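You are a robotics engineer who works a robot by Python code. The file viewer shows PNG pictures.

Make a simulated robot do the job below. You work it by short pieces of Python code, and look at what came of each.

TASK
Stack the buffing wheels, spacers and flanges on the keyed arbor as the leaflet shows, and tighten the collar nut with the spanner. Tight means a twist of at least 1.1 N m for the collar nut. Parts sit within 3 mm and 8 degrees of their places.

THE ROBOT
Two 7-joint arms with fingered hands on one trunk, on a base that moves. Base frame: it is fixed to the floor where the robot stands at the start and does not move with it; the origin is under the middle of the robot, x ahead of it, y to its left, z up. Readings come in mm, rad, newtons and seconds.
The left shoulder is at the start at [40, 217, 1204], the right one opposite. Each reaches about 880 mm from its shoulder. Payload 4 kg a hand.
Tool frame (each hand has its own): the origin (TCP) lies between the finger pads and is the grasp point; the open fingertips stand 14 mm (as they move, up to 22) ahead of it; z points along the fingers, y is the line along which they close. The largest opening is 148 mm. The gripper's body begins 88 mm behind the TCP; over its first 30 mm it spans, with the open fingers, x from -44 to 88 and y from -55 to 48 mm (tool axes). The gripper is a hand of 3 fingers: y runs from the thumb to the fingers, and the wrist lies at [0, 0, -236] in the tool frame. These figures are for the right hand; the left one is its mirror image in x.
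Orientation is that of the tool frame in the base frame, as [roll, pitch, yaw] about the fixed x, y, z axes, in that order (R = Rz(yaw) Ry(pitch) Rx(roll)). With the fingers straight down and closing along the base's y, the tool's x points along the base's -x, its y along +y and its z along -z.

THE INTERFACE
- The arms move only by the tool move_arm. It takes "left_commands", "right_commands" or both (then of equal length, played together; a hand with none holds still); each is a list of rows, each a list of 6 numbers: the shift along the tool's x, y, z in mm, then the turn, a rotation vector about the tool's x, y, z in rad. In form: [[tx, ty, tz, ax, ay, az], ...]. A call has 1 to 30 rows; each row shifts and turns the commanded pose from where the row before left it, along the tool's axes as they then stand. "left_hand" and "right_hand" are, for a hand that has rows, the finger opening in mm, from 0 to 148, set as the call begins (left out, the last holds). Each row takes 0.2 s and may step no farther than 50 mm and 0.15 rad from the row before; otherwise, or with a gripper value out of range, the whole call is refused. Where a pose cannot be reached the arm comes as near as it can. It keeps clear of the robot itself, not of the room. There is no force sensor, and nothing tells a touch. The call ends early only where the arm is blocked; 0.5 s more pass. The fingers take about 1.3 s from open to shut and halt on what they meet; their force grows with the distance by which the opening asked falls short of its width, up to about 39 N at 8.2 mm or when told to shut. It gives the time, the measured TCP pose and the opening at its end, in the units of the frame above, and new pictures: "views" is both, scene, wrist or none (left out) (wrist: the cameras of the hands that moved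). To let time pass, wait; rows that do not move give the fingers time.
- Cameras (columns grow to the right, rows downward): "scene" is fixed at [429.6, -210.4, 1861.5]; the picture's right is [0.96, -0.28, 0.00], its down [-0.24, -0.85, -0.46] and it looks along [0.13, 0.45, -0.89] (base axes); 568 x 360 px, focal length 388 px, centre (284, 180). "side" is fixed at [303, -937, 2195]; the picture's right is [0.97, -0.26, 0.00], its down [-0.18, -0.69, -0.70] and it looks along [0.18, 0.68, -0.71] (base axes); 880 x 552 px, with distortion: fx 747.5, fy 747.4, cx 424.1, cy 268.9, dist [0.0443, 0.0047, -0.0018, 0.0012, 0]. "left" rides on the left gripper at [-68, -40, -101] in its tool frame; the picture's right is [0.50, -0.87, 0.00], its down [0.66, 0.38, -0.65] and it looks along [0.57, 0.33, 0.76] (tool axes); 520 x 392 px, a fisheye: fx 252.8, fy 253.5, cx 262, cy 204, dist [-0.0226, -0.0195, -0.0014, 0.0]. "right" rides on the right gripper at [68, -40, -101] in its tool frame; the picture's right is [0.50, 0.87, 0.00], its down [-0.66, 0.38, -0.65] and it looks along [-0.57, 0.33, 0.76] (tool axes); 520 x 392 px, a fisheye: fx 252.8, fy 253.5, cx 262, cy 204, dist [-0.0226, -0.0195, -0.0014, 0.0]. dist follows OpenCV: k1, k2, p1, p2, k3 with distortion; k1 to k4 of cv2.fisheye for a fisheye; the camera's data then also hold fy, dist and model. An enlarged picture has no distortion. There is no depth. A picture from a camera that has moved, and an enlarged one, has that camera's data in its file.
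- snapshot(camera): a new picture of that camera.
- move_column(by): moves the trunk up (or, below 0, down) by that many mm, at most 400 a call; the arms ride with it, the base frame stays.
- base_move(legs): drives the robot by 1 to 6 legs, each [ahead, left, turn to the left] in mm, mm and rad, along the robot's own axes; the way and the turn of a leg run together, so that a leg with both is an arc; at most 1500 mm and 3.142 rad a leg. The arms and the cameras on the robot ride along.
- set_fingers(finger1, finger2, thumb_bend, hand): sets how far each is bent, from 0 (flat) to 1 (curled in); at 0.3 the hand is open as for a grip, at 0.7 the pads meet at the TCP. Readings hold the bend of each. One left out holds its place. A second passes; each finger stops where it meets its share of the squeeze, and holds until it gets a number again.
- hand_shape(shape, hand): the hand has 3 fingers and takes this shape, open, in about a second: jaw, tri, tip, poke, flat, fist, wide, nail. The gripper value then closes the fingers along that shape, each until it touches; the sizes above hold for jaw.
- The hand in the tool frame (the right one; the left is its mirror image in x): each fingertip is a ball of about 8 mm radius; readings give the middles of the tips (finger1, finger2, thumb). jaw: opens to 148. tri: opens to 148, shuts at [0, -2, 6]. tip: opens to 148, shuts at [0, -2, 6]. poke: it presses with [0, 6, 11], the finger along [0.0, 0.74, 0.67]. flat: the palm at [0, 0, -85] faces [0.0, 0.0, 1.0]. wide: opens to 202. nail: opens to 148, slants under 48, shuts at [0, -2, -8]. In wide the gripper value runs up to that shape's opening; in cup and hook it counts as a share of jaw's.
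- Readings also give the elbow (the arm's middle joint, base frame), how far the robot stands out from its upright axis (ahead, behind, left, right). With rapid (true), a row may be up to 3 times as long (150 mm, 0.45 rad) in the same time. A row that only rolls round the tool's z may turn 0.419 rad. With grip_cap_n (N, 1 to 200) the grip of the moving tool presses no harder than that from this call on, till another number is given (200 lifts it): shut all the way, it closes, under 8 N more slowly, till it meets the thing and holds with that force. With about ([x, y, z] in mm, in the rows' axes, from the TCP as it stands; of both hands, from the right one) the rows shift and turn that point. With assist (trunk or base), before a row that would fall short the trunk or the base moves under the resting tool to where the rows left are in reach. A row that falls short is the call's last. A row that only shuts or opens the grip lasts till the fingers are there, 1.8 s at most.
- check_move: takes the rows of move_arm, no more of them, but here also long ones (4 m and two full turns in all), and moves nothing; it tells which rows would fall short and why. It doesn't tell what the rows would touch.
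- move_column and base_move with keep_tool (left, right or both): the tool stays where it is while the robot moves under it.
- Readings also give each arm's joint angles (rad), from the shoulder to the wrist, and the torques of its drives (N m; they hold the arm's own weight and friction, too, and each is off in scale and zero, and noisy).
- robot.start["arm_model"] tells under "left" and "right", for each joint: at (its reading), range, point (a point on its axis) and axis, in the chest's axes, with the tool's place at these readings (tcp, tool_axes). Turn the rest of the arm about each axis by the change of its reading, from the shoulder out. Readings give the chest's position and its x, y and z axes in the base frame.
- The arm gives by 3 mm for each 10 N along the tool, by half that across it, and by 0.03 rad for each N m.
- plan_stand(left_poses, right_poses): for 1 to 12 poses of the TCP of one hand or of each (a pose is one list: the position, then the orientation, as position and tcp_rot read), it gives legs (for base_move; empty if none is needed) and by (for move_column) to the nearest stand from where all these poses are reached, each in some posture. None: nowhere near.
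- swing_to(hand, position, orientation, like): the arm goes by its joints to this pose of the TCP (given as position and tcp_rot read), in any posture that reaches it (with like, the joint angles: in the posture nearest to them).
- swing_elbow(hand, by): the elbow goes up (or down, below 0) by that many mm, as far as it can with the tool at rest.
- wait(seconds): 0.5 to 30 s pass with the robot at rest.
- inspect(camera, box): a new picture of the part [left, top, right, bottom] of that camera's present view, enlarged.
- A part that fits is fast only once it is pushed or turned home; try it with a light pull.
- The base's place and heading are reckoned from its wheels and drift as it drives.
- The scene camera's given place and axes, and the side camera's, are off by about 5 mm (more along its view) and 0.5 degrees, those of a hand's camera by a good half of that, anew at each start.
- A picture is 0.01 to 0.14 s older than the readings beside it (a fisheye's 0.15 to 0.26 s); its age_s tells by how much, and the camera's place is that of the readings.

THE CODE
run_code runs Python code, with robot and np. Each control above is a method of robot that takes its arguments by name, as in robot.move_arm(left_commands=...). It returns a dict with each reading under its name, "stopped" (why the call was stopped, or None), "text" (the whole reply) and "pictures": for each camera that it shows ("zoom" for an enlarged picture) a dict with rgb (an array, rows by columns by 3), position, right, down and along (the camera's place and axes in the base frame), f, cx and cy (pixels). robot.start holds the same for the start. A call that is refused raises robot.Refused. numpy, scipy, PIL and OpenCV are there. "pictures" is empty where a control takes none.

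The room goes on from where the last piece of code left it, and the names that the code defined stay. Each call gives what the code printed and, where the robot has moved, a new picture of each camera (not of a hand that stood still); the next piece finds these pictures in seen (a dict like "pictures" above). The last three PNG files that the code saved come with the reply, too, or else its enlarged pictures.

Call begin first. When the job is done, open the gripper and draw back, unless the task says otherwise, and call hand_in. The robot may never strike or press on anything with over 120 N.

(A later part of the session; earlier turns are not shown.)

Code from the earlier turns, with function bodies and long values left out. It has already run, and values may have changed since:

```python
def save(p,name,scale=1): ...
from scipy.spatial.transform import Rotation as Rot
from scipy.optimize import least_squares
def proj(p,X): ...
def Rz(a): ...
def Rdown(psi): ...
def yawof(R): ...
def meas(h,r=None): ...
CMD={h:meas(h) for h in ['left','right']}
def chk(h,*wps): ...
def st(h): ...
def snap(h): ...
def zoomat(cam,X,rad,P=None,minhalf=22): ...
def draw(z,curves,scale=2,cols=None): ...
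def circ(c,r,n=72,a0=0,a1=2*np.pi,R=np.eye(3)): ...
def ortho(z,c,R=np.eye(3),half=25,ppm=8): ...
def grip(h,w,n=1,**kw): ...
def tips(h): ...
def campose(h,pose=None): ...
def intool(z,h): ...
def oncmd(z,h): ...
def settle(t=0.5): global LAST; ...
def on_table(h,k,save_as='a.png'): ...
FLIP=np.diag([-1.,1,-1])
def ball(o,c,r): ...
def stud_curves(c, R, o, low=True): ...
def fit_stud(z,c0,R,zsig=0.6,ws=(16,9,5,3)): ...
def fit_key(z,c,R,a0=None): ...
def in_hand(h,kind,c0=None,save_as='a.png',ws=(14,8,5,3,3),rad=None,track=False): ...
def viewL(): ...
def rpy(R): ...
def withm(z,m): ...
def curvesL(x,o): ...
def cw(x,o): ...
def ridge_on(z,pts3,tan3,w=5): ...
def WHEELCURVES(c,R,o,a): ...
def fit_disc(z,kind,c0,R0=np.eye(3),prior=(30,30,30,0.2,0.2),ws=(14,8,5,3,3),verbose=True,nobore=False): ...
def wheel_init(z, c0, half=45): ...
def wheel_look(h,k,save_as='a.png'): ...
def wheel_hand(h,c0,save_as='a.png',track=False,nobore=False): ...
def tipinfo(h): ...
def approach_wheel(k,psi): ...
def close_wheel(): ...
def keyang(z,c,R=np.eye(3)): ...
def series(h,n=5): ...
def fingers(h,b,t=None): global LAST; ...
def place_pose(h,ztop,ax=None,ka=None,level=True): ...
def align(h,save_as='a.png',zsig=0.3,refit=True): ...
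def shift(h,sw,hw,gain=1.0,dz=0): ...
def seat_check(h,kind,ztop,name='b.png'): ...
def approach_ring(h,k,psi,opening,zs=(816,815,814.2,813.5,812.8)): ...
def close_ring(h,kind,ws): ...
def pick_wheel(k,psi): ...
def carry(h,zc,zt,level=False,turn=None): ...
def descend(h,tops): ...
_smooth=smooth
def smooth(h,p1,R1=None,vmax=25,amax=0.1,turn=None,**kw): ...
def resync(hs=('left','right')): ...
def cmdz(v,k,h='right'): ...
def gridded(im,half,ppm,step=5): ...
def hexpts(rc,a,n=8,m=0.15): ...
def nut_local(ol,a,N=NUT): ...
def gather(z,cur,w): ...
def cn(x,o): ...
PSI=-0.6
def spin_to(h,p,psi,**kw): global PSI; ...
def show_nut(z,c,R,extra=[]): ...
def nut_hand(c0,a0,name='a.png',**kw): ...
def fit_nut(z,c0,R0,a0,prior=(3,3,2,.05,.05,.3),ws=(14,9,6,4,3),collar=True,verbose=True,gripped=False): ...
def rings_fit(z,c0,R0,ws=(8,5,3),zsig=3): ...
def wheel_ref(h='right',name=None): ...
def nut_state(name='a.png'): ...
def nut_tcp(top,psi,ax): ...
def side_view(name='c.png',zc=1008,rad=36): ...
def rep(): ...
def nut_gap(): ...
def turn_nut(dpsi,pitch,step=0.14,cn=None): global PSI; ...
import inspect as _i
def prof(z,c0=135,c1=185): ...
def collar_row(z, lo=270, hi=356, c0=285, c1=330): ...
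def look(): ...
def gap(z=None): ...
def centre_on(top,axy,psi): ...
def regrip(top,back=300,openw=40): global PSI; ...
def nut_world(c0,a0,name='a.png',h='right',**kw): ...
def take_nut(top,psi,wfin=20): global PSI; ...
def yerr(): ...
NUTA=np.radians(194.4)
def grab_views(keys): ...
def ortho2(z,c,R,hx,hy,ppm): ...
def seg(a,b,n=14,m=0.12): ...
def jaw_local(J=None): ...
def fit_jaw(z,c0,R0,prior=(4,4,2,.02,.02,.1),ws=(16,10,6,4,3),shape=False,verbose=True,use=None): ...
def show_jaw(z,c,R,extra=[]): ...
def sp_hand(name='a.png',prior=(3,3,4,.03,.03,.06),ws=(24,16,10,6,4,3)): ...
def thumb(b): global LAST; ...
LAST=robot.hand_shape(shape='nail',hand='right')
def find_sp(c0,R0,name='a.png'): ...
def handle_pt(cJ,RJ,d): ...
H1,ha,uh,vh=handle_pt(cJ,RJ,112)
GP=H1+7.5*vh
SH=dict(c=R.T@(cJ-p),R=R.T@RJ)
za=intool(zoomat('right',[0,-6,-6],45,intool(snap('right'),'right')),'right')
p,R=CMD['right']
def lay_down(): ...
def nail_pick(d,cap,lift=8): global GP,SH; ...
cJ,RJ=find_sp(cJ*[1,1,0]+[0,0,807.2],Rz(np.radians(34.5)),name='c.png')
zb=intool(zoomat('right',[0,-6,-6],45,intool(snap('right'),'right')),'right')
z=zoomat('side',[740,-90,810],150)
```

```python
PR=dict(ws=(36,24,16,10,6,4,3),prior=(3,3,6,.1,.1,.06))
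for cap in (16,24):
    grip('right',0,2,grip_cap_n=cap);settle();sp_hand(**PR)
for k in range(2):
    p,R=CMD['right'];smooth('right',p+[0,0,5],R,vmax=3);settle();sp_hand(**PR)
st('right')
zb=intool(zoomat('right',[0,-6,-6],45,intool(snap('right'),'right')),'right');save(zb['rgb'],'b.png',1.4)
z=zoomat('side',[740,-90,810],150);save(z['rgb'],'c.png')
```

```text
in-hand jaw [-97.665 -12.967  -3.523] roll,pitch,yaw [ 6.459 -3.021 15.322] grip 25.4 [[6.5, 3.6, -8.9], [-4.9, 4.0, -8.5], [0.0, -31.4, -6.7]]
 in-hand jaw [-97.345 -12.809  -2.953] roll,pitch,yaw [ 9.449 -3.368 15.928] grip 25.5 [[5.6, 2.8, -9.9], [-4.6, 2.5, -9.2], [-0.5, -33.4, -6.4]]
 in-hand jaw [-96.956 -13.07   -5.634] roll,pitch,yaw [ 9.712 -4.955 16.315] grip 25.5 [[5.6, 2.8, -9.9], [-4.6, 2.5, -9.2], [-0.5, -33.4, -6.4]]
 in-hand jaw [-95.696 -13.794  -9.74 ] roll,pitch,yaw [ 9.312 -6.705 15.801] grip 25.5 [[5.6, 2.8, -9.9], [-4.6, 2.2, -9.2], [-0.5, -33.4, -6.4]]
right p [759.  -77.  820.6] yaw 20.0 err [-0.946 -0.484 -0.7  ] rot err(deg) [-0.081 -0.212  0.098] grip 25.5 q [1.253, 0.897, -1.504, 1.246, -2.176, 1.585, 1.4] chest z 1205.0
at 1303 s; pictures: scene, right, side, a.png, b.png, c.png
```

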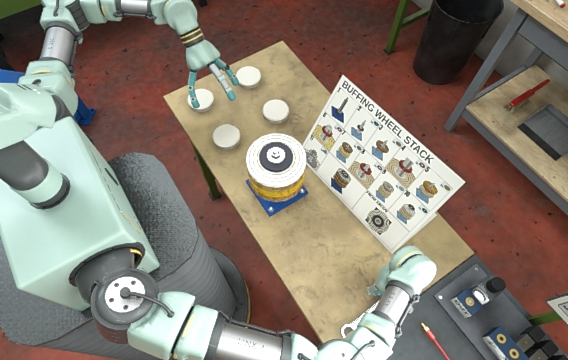

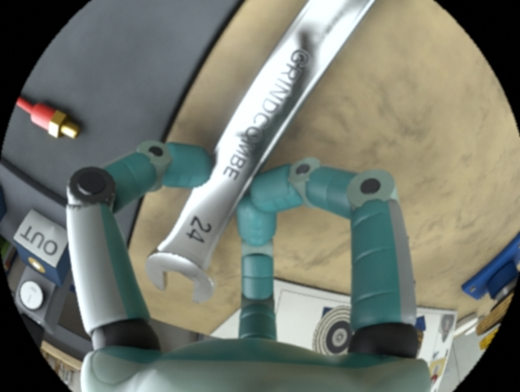

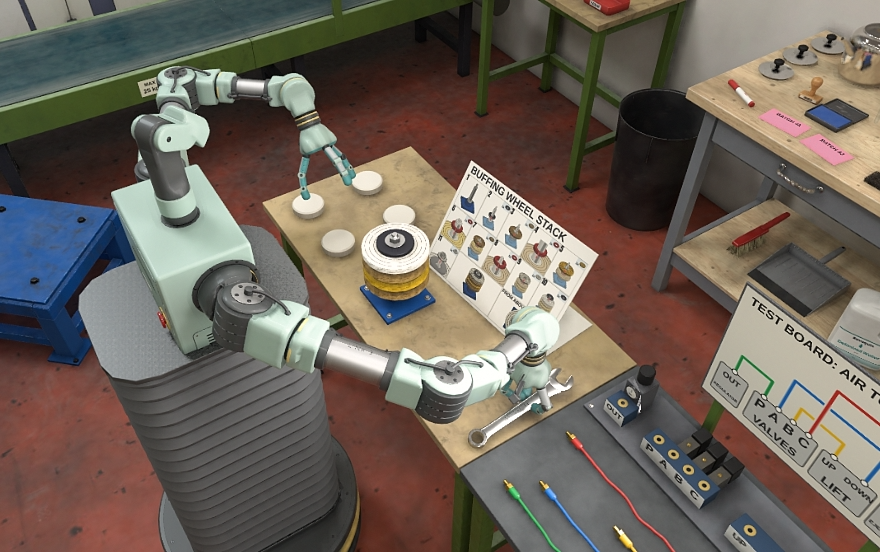

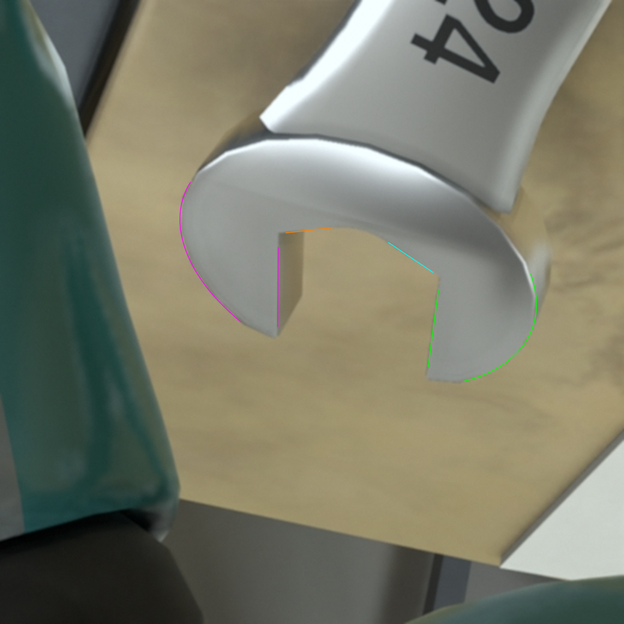

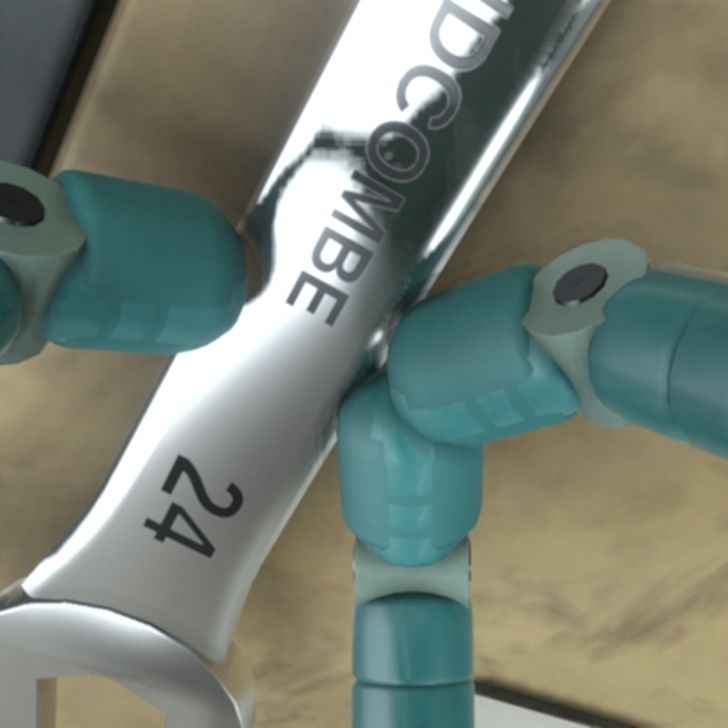

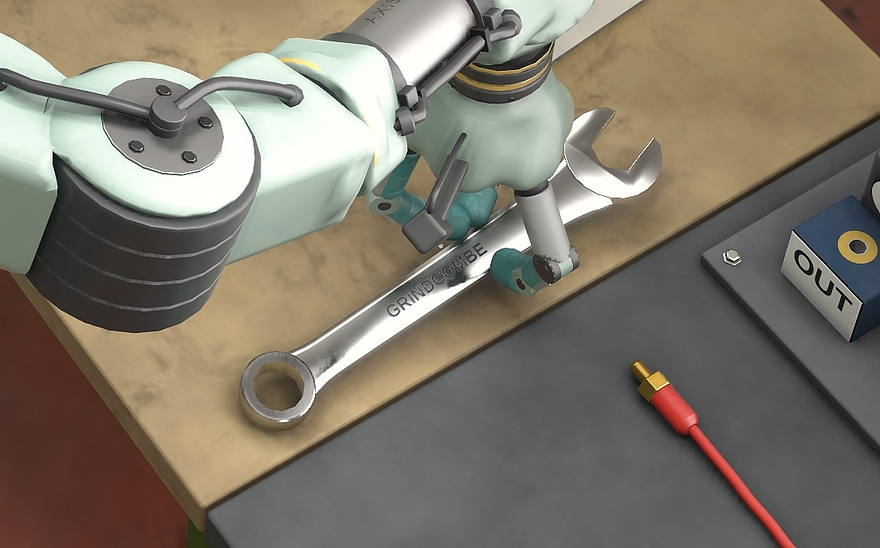

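```python
p,R=CMD['right'];smooth('right',p+6*vh+[0,0,-12],R,vmax=3)
lay_down()
cJ,RJ=find_sp(cJ*[1,1,0]+[0,0,807.2],Rz(np.radians(35.5)),name='a.png')
smooth('right',np.array([720,-90,900.]),Rdown(PSI),vmax=15);settle()
P=oncmd(snap('right'),'right')
H1,ha,uh,vh=handle_pt(cJ,RJ,112)
save(ortho2(P,H1+[0,0,808],Rz(ha),160,40,4),'b.png')
st('left');print(LAST['stands out'],LAST['robot x, y, heading'],LAST['trunk travel left (down, up)'])
for h in ('left','right'): print(h,[j['range'] for j in robot.start['arm_model'][h]['joints']] if 'joints' in robot.start['arm_model'][h] else robot.start['arm_model'][h])
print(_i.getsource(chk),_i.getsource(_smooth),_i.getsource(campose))
```

```text
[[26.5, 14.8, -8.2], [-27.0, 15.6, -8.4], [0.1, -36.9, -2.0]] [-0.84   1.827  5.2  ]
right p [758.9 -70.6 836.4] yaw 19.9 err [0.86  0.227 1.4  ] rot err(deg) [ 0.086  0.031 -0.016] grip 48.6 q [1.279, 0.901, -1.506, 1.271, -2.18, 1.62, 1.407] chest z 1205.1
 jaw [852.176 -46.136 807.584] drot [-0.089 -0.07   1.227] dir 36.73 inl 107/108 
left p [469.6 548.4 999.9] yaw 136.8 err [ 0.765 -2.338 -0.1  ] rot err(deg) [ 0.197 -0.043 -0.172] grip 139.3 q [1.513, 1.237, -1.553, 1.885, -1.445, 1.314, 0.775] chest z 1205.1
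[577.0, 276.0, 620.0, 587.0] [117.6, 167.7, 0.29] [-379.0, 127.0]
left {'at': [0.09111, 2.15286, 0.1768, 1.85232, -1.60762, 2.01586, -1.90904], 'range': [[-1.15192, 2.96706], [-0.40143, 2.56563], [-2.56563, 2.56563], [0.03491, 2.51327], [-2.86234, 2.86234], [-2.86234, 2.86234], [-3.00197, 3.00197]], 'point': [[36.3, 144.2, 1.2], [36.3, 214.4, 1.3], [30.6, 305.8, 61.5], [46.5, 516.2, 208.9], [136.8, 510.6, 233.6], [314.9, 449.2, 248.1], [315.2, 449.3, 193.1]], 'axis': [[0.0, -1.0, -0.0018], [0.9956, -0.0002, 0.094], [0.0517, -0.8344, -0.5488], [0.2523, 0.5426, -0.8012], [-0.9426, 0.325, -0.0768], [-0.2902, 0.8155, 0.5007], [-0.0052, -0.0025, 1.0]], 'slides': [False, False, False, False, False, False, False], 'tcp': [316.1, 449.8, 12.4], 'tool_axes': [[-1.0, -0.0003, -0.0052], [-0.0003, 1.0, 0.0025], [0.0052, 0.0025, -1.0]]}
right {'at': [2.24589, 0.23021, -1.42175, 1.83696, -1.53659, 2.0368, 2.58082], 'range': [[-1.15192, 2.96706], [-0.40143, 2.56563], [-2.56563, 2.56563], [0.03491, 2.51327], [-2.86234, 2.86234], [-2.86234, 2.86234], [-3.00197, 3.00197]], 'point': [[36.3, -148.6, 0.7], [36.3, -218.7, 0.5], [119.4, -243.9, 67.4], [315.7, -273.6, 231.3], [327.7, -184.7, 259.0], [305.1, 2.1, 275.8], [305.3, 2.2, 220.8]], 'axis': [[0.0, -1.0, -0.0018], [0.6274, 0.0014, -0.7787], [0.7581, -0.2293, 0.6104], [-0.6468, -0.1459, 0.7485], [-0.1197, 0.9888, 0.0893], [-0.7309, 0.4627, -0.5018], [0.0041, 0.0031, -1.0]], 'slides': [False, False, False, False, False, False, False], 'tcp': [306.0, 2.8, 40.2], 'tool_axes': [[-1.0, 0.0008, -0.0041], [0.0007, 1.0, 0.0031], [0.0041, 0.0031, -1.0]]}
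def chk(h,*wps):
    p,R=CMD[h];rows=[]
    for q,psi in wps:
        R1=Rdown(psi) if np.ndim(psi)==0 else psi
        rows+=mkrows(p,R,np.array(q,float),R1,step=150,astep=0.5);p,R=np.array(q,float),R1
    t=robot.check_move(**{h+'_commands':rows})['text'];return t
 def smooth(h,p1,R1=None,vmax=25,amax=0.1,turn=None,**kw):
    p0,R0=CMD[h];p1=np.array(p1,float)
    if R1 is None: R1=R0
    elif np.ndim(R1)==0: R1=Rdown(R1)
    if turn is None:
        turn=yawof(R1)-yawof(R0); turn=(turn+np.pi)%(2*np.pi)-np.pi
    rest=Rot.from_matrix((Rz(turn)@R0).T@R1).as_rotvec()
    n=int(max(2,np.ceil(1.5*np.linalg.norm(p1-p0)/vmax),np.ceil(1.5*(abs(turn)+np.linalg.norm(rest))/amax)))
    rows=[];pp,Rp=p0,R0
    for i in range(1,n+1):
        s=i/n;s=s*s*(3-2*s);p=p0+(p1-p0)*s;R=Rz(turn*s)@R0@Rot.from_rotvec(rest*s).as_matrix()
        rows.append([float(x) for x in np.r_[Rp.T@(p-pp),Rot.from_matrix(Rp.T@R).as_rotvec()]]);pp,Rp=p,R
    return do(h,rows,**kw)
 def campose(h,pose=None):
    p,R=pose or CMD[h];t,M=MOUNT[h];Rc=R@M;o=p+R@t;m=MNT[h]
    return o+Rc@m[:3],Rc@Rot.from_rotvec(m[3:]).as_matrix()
at 1321 s; pictures: scene, right, side, a.png, b.png
```

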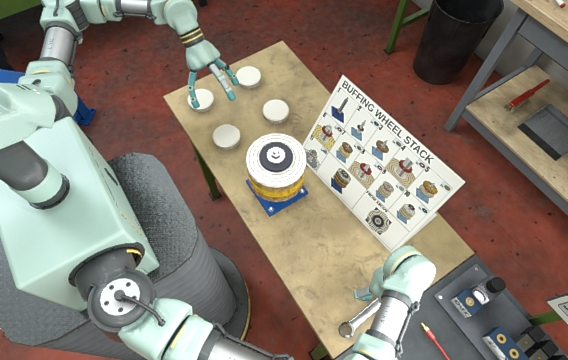

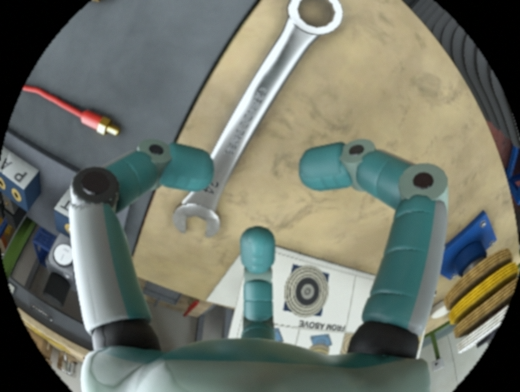

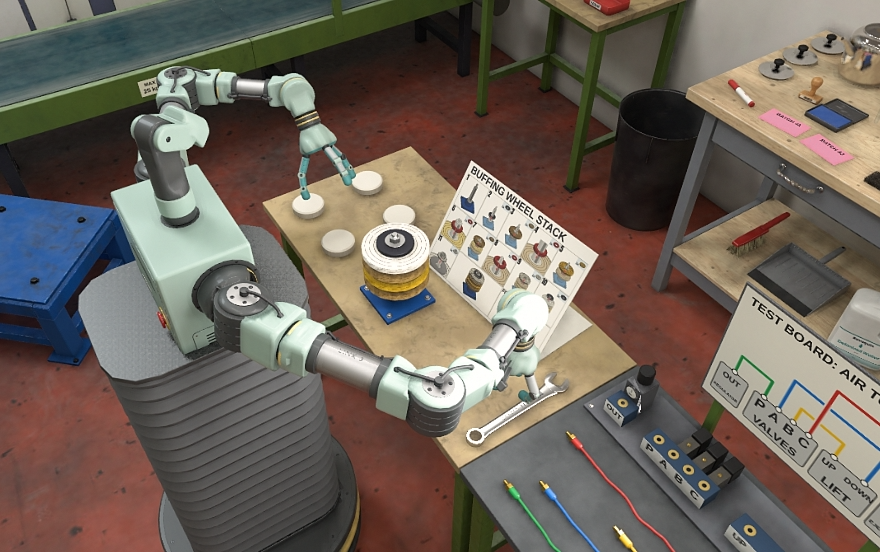

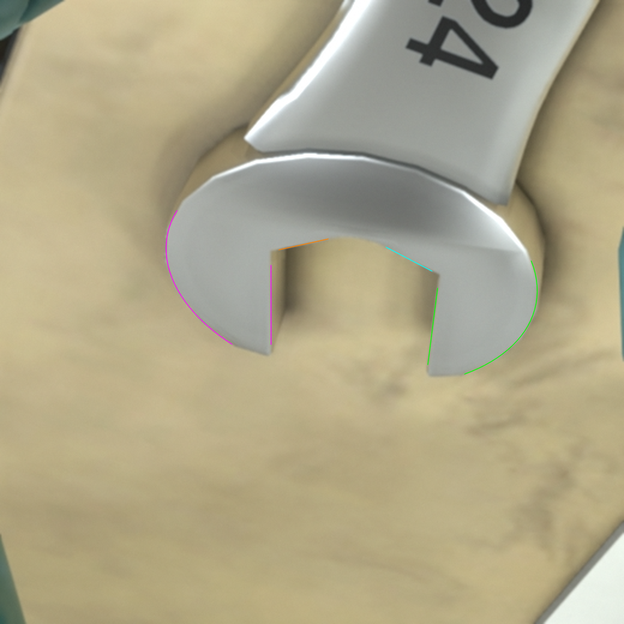

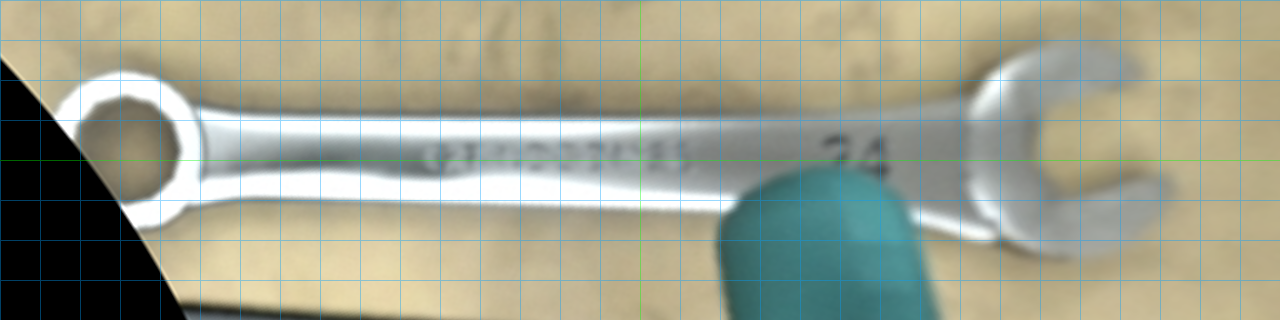

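```python
p,R=CMD['left']
smooth('left',p+[-10,30,130],R,vmax=25)
smooth('left',np.array([450,520,1150.]),np.radians(137),vmax=25,amax=0.12)
grip('left',60,3)
smooth('left',np.array([470,470,1150.]),np.radians(-60),turn=np.radians(-197),amax=0.14);settle();st('left')
PSL=np.radians(-60)
smooth('right',np.array([660,-40,960.]),Rdown(PSI),vmax=25);settle()
b0=np.array(LAST['robot x, y, heading']);pre={h:meas(h) for h in ('left','right')}
LAST=robot.base_move(legs=[[0,-170,0]]);print(LAST['stopped'],LAST['robot x, y, heading'],LAST['chest position'])
settle()
for h in ('left','right'): CMD[h]=meas(h);st(h)
```

```text
left p [ 468.7  470.3 1149.6] yaw -59.7 err [-1.3  0.3 -0.4] rot err(deg) [0.372 0.044 0.263] grip 60.2 q [2.194, 0.71, -1.824, 1.937, -1.702, 1.913, -2.354] chest z 1208.0
None [163.2, 4.2, 0.288] [168.8, 2.5, 1207.7]
left p [ 516.9  305.6 1149.2] yaw -59.7 err [0. 0. 0.] rot err(deg) [0. 0. 0.] grip 60.2 q [2.19, 0.712, -1.822, 1.936, -1.7, 1.911, -2.354] chest z 1207.3
right p [ 706.8 -205.8  959. ] yaw 19.9 err [0. 0. 0.] rot err(deg) [0. 0. 0.] grip 48.6 q [1.484, 1.089, -1.485, 1.857, -2.236, 1.932, 1.651] chest z 1207.3
at 1342 s; pictures: scene, right, left, side
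```

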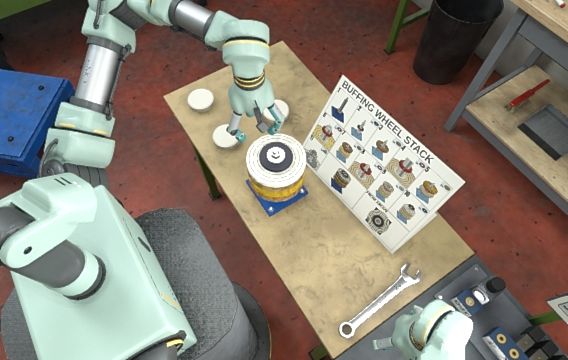

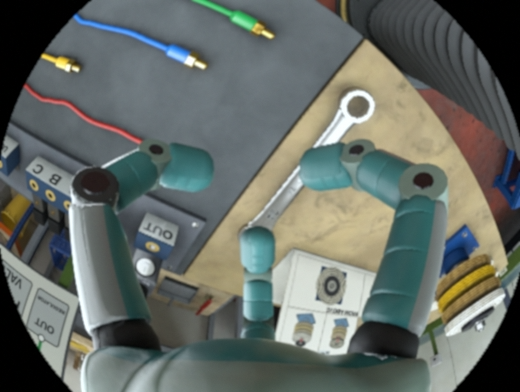

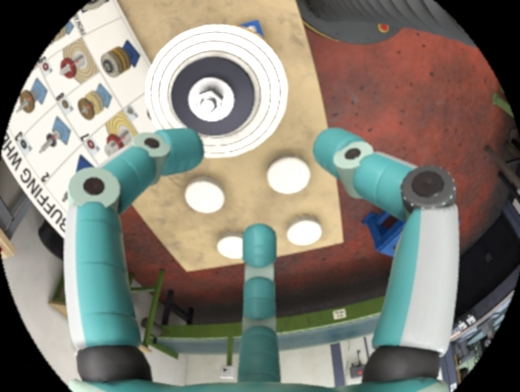

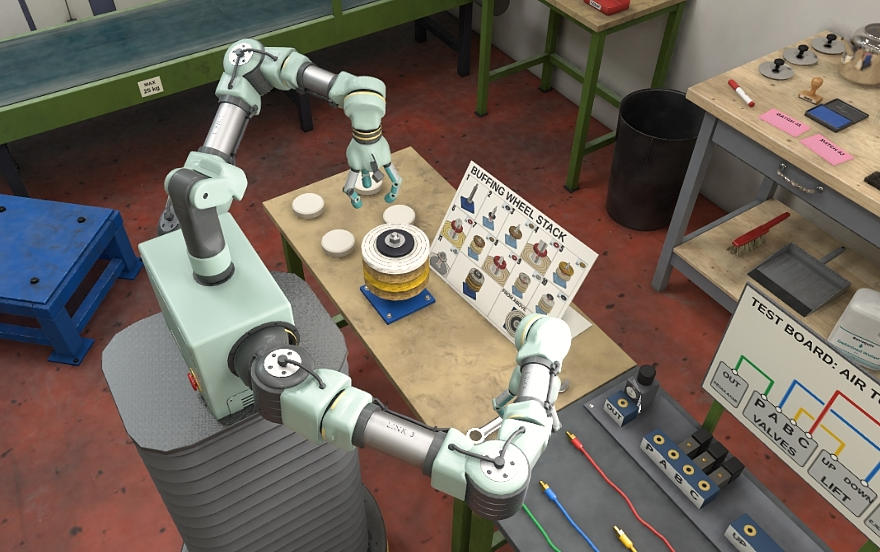

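```python
resync();settle();PSI=yawof(CMD['right'][1]);PSL=yawof(CMD['left'][1]);print(np.degrees([PSI,PSL]))
LAST=robot.hand_shape(shape='tri',hand='right');grip('right',70,4)
spin_to('right',np.array([630,-133,850.]),np.radians(51),vmax=25,amax=0.14);settle();st('right')
smooth('left',np.array([592,262,1075.]),np.radians(-61),vmax=20);PSL=np.radians(-61);settle();st('left')
cw,n=wheel_ref('left',None);print('wheel',cw,n)
cN,aN=nut_world(cw+[0,0,28.6],NUTA,'a.png',h='left')
z=oncmd(zoomat('right',[630,-133,810],34,oncmd(snap('right'),'right')),'right')
save(gridded(ortho(z,[630,-133,813.3],half=30,ppm=10),30,10),'b.png')
```

```text
left resync [-0.231  0.428 -0.2  ] [0. 0. 0.] [0.66  0.498 0.274]
right resync [-0.226  0.427 -0.175] [ 0.037 -0.017  0.014] [0.311 0.326 0.531]
[ 19.873 -59.678]
right p [ 630.5 -132.8  851.4] yaw 51.1 err [0.5 0.2 1.4] rot err(deg) [0.246 0.213 0.085] grip 70.4 q [1.26, 0.963, -1.576, 2.072, -2.377, 1.712, 1.574] chest z 1207.3
left p [ 591.5  260.7 1074.6] yaw -61.2 err [-0.5 -1.3 -0.4] rot err(deg) [-0.016  0.03  -0.169] grip 60.2 q [1.986, 0.517, -1.833, 1.77, -1.773, 1.752, -2.281] chest z 1207.3
wheel [565.619 309.464 978.408] 259
 nut [ 564.794  309.944 1006.165] tilt [0.004 0.106] ang 195.9 inl 84/112
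at 1361 s; pictures: scene, right, left, side, a.png, b.png
```

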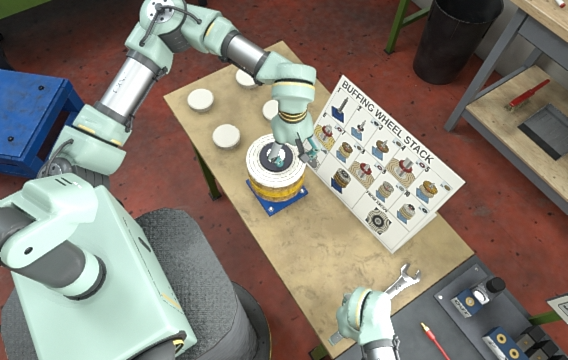

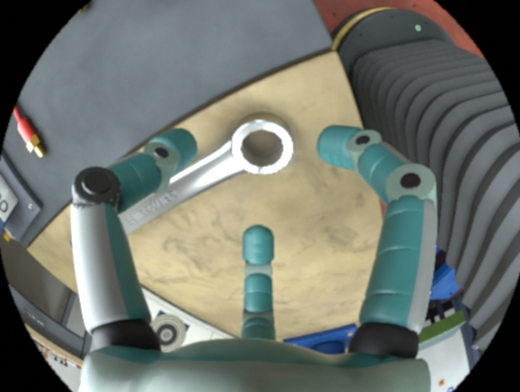

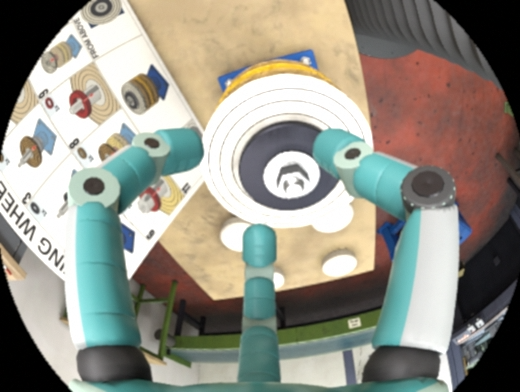

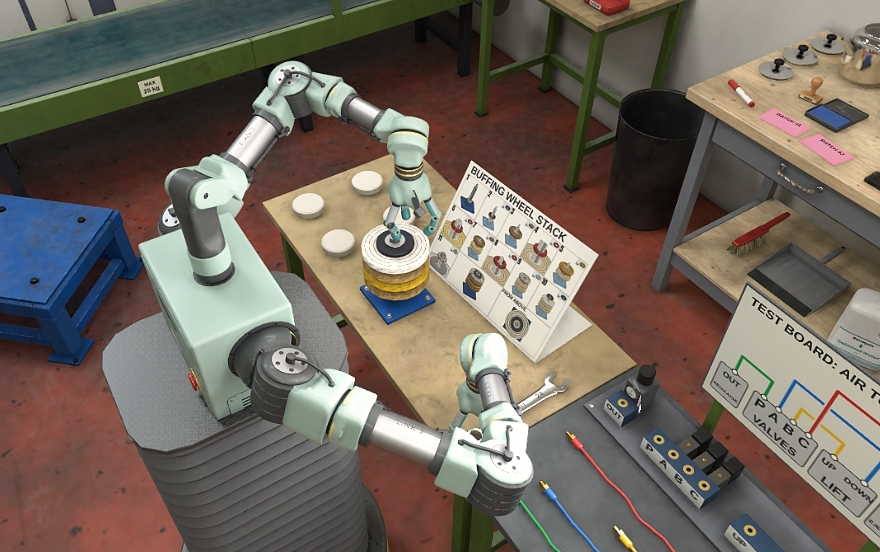

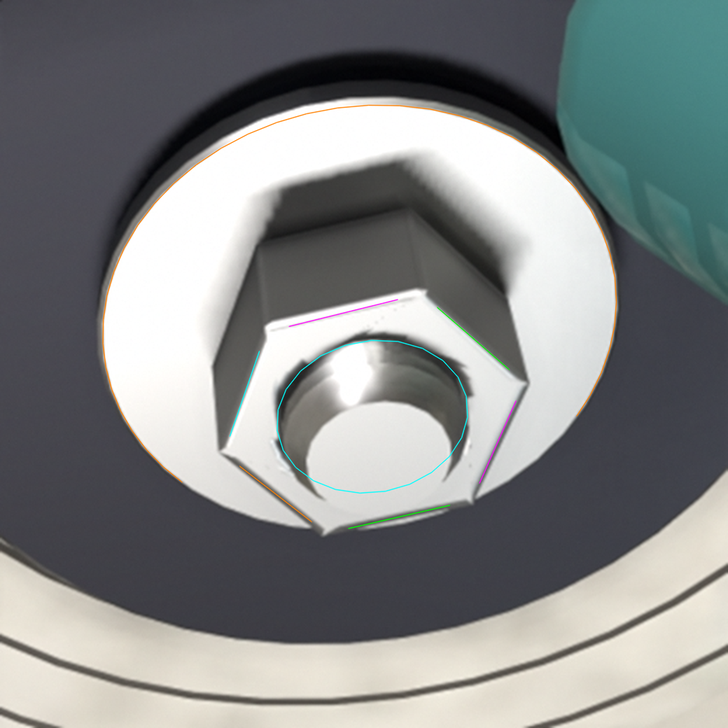

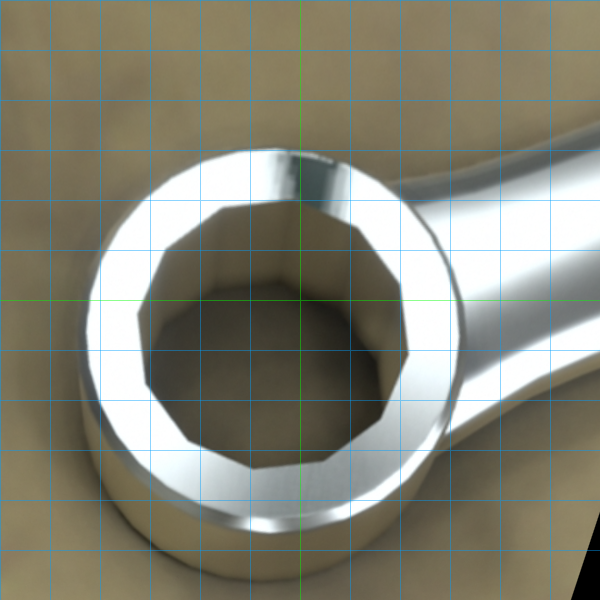

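```python
NL=dict(c=cN.copy(),a=aN,w=cw.copy())
smooth('left',np.array([540,330,1120.]),PSL,vmax=20)
def ring_local(): return [circ([0,0,0],13.35,48),circ([0,0,0],18.75,48)]
def fit_ring(z,c0,R0,ws=(24,16,10,6),prior=(4,4,3,.08,.08)):
    x=np.zeros(5);c0=np.array(c0,float);loc=ring_local();L=np.vstack(loc)
    def pose(x): return c0+x[:3],R0@Rot.from_rotvec([x[3],x[4],0]).as_matrix()
    for w in ws:
        c,R=pose(x);P,p,n,ok=gather(z,[c+k@R.T for k in loc],w)
        def f(x):
            c,R=pose(x);r=((proj(z,L@R.T+c)-p)*n).sum(1)[ok]/(w/3)
            return np.r_[np.sign(r)*np.sqrt(np.log1p(r*r))/2,x/np.array(prior)]
        x=least_squares(f,x,x_scale=[1,1,1,.02,.02]).x
    return pose(x)
RH=dict(c=np.array([0,0,2.5]),R=FLIP.copy())
def ring_hand(name=None):
    z=intool(zoomat('right',RH['c']+[0,0,4],34,intool(snap('right'),'right')),'right');c,R=fit_ring(z,RH['c'],RH['R']);RH.update(c=c,R=R)
    print(' ring in hand',c,'normal',(R@[0,0,1])[:2],'grip',LAST['right_grip_width'],LAST['right_fingertips'])
    if name: save(draw(z,[c+k@R.T for k in ring_local()]),name,0.6)
    return z
cr,Rr=fit_ring(z,[627.3,-136.5,813.0],np.eye(3),prior=(3,3,1,.01,.01));print(cr)
grip('right',54,3)
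smooth('right',np.r_[cr[:2],824],PSI,vmax=6);settle()
RH['c']=CMD['right'][1].T@(cr-CMD['right'][0]);ring_hand()
p,R=CMD['right'];w=p+R@RH['c'];print(w)
for zz in (818,815.6):
    smooth('right',np.r_[w[:2],zz],PSI,vmax=2);settle();print(zz,meas('right')[0]-CMD['right'][0],LAST['right_joint torques'])
RH['c']=CMD['right'][1].T@(w-CMD['right'][0]);ring_hand()
for w_ in (46,42,39,36):
    grip('right',w_,2);settle();ring_hand('a.png');print('     ',meas('right')[0]-CMD['right'][0])
```

```text
[ 627.375 -136.01   812.557]
 ring in hand [ 0.264  0.448 11.586] normal [-0.011 -0.002] grip 51.8 [[31.1, 18.1, 6.0], [-29.8, 17.4, 6.1], [0.0, -35.3, 6.0]]
[ 626.861 -135.933  812.414]
818 [ 1.439 -0.067  0.8  ] [12.1, 2.59, 5.15, 1.75, 0.07, -0.04, 0.03]
815.6 [ 0.839 -1.167  0.   ] [12.38, 3.36, 4.97, 1.65, 0.07, -0.05, 0.05]
 ring in hand [-0.711  0.501  2.962] normal [-0.01  -0.004] grip 51.8 [[31.1, 18.1, 6.0], [-29.8, 17.4, 6.1], [0.0, -35.3, 6.0]]
 ring in hand [-0.503 -0.362  3.01 ] normal [-0.01  -0.002] grip 44.5 [[26.9, 15.7, 5.1], [-27.3, 14.5, 6.1], [0.3, -31.6, 5.6]]
      [ 0.839 -1.167  0.1  ]
 ring in hand [-0.514 -0.359  3.058] normal [-0.009 -0.004] grip 41.8 [[24.6, 13.9, 6.1], [-25.1, 13.5, 5.7], [0.0, -29.5, 6.1]]
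      [ 0.839 -1.167  0.1  ]
 ring in hand [-0.152 -1.088  3.182] normal [-0.009 -0.005] grip 40.9 [[23.4, 12.5, 6.2], [-22.7, 12.9, 5.9], [0.5, -28.0, 4.6]]
      [ 0.739 -1.067  0.3  ]
 ring in hand [ 0.145 -1.642  2.693] normal [ 0.    -0.017] grip 39.1 [[21.4, 12.8, 5.6], [-21.2, 11.0, 5.0], [0.3, -25.9, 4.7]]
      [ 0.839 -1.367 -0.3  ]
at 1376 s; pictures: scene, right, left, side, a.png
```

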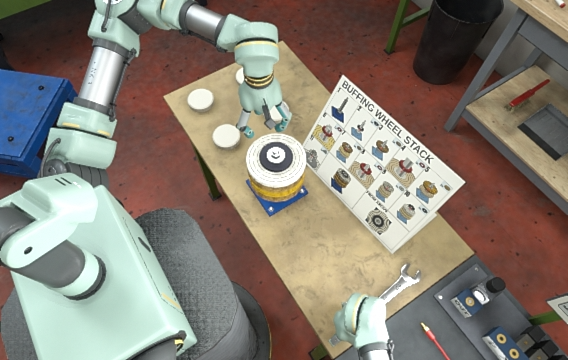

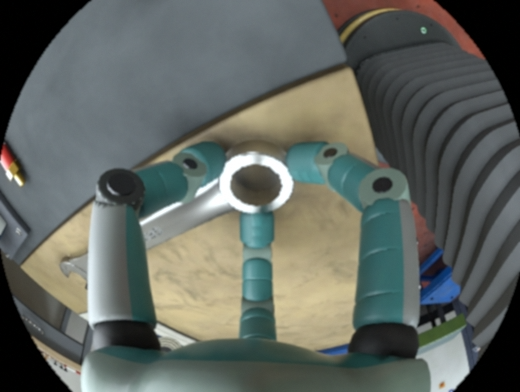

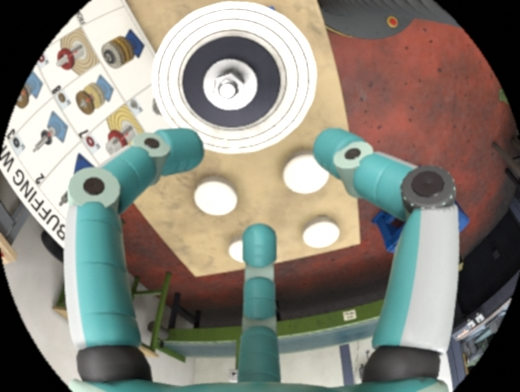

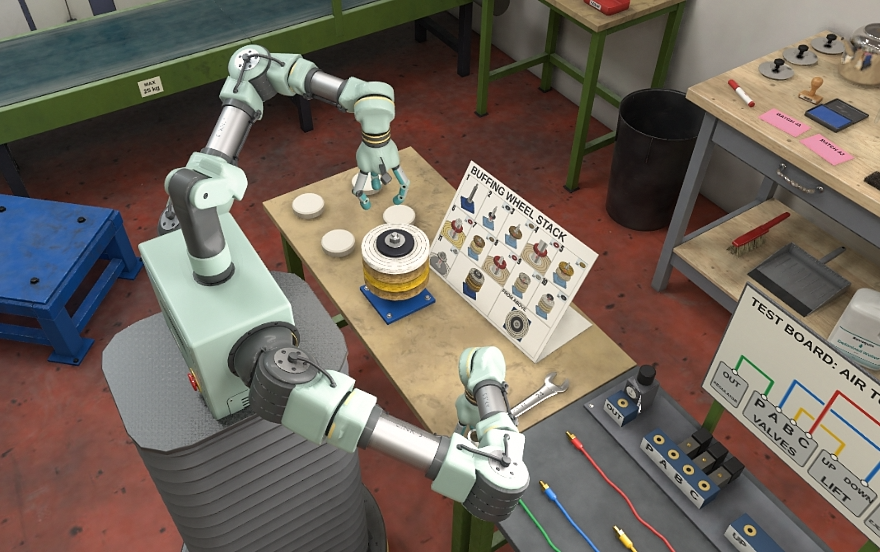

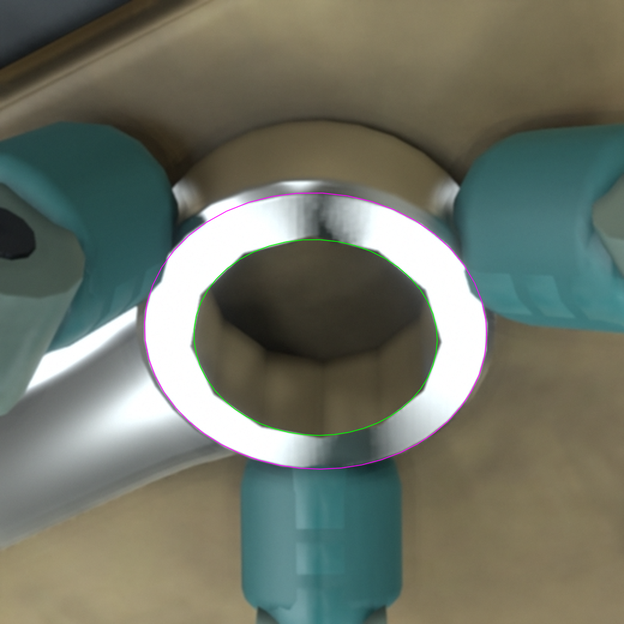

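```python
p,R=CMD['right'];smooth('right',p+[0,0,6],R,vmax=2);settle();ring_hand();st('right')
settle(3);ring_hand('a.png')
z=zoomat('side',[740,-90,810],150);save(z['rgb'],'c.png')
```

```text
ring in hand [ 0.336 -2.491  2.72 ] normal [-0.02  -0.033] grip 39.2 [[20.7, 12.2, 5.5], [-21.2, 11.0, 5.0], [-0.6, -26.8, 5.3]]
right p [ 628.9 -136.9  821.5] yaw 50.9 err [ 2.039 -0.967 -0.1  ] rot err(deg) [ 0.105  0.402 -0.145] grip 39.2 q [1.194, 0.96, -1.583, 2.044, -2.412, 1.656, 1.588] chest z 1207.3
 ring in hand [ 0.472 -2.775  2.611] normal [-0.022 -0.031] grip 39.1 [[21.9, 11.1, 5.5], [-21.0, 10.2, 4.9], [-0.6, -26.8, 5.3]]
at 1381 s; pictures: scene, right, side, a.png, c.png
```

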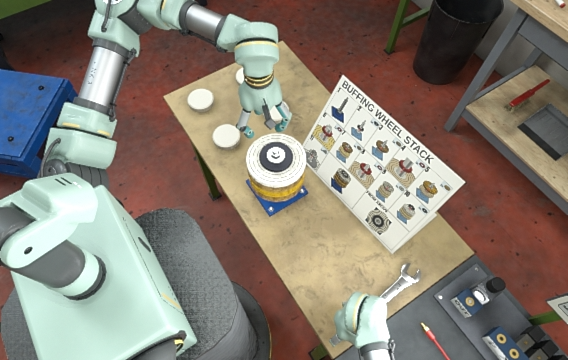

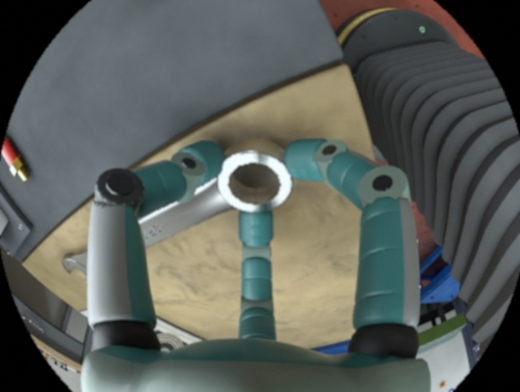

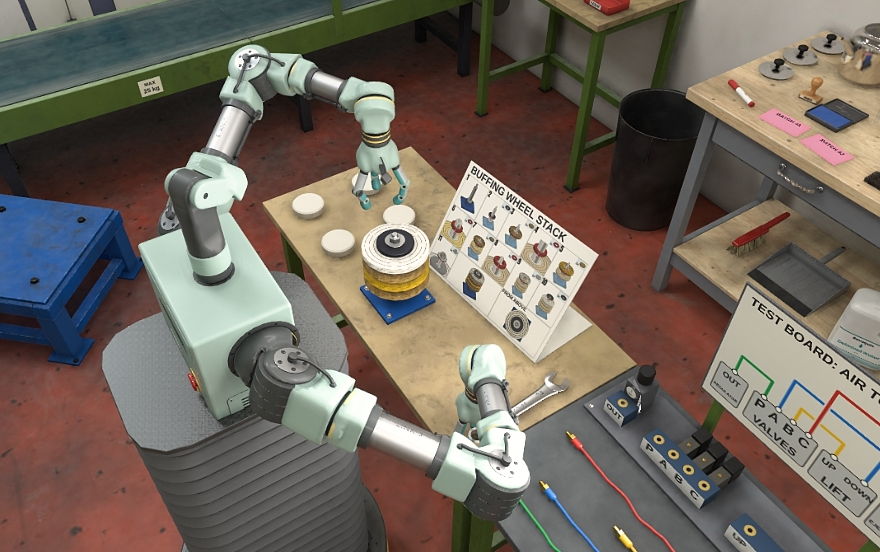

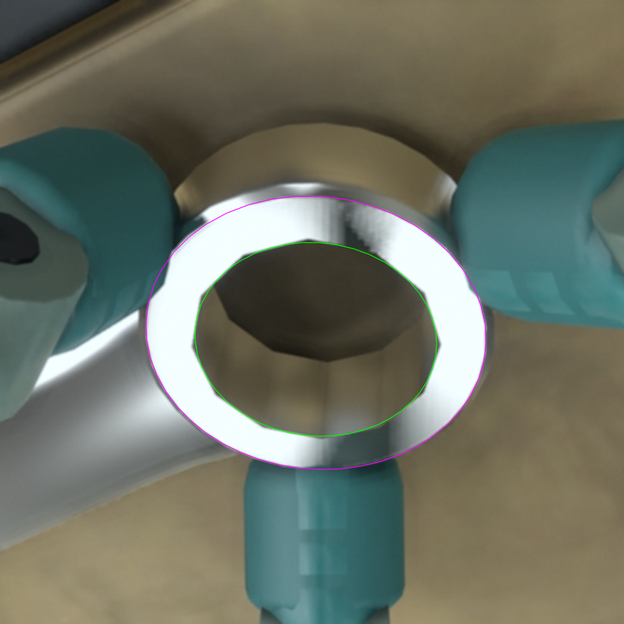

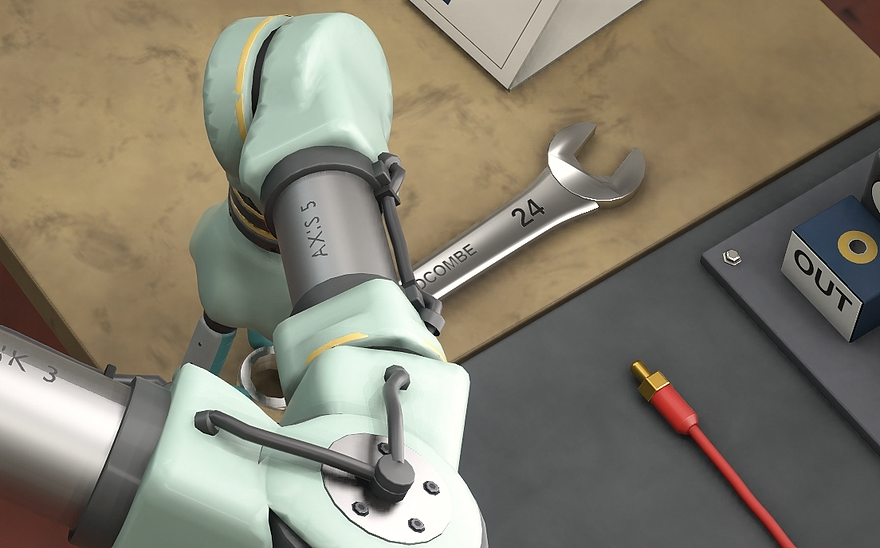

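```python
def sp_side():
    z=zoomat('side',[680,0,810],220);save(z['rgb'],'c.png')
p,R=CMD['right'];ZR=p[2]
smooth('right',np.array([567,-158,ZR]),R,vmax=8);settle();ring_hand()
spin_to('right',np.array([567,-158,ZR]),PSI+np.radians(30),amax=0.04);settle();ring_hand('a.png');st('right');print(LAST['right_joint torques'])
P=oncmd(snap('right'),'right');ph=PSI-np.radians(30)
save(ortho2(P,np.array([567,-158,809])+120*np.array([np.cos(ph),np.sin(ph),0]),Rz(ph),160,70,4),'b.png')
sp_side()
```

```text
ring in hand [-0.768 -2.213  2.866] normal [-0.035 -0.005] grip 38.8 [[22.4, 10.2, 4.8], [-20.0, 9.7, 4.6], [0.5, -25.7, 4.9]]
 ring in hand [-0.938 -1.754  2.581] normal [-0.04   0.004] grip 38.2 [[21.6, 11.5, 5.1], [-21.0, 11.4, 5.3], [0.4, -24.6, 4.7]]
right p [ 567.7 -158.5  823.2] yaw 80.9 err [ 0.7 -0.5  1.6] rot err(deg) [ 0.014  0.09  -0.064] grip 38.2 q [1.234, 1.052, -1.721, 2.267, -2.473, 1.609, 1.244] chest z 1205.7
[10.43, 2.58, 4.67, 2.56, 0.04, -0.15, -0.09]
at 1389 s; pictures: scene, right, side, a.png, b.png, c.png
```

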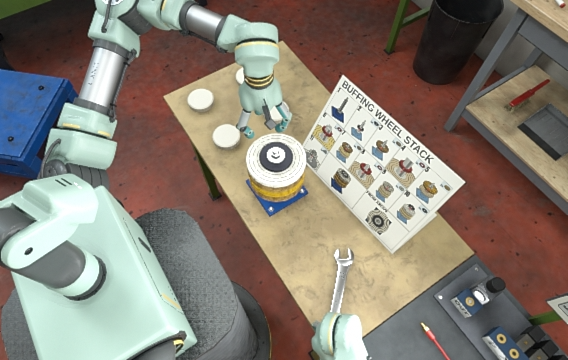

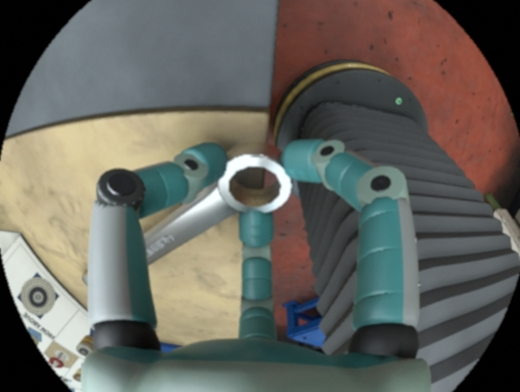

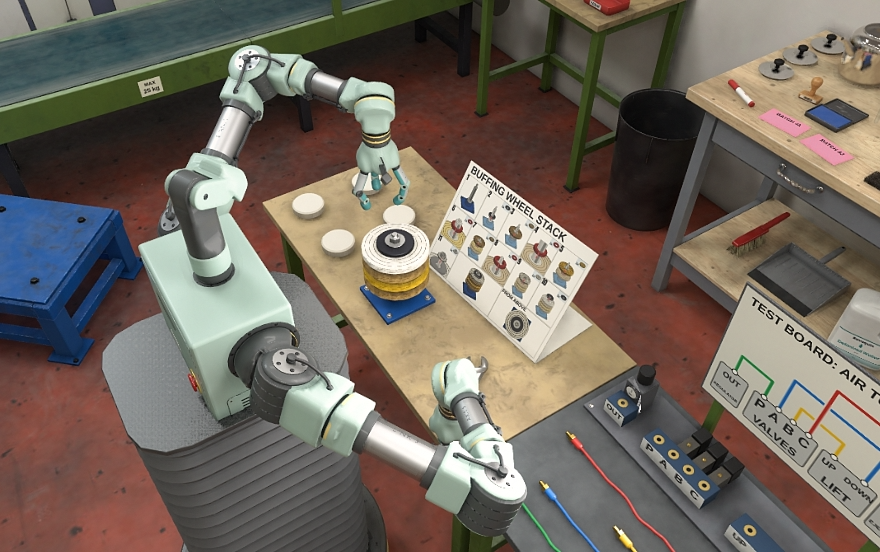

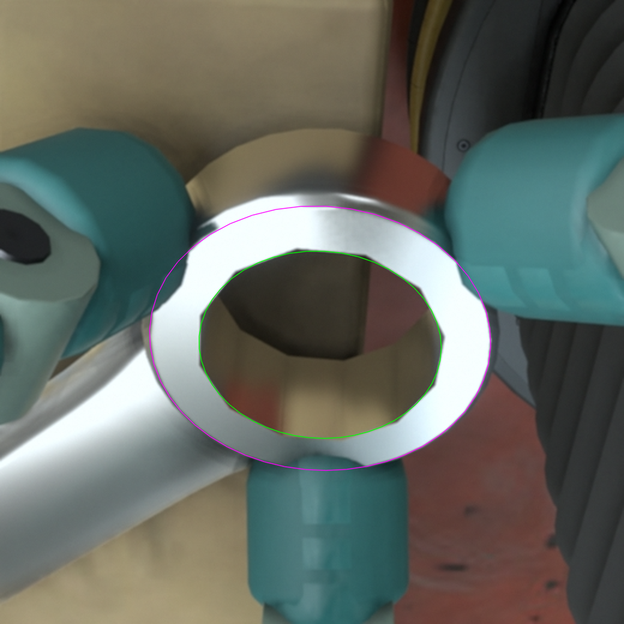

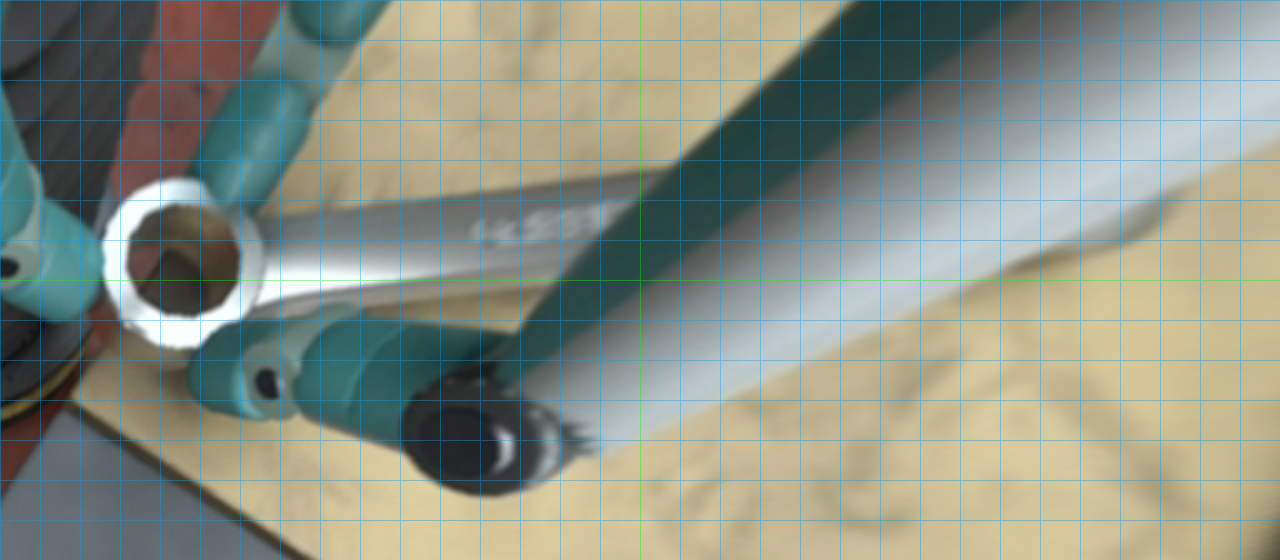

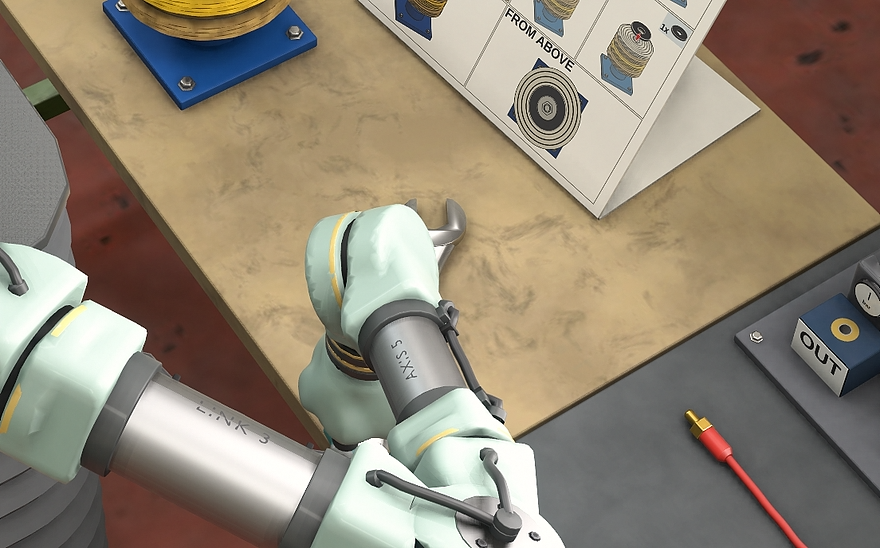

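```python
spin_to('right',np.array([620,-150,ZR]),np.radians(105),vmax=8,amax=0.04)
spin_to('right',np.array([690,-105,ZR]),np.radians(131),vmax=8,amax=0.04);settle();ring_hand('a.png');st('right')
P=oncmd(snap('right'),'right');ph=PSI-np.radians(30)
save(ortho2(P,np.array([690,-105,809])+120*np.array([np.cos(ph),np.sin(ph),0]),Rz(ph),160,70,4),'b.png')
sp_side()
```

```text
ring in hand [-0.984 -1.632  2.739] normal [-0.045 -0.005] grip 38.2 [[21.6, 11.5, 5.1], [-21.0, 11.4, 5.3], [0.4, -24.6, 4.7]]
right p [ 692.8 -105.5  821.6] yaw 131.0 err [ 2.8 -0.5  0. ] rot err(deg) [-0.233 -0.081 -0.045] grip 38.2 q [1.408, 0.81, -1.822, 1.782, -2.196, 1.468, 0.173] chest z 1206.9
at 1397 s; pictures: scene, right, side, a.png, b.png, c.png
```

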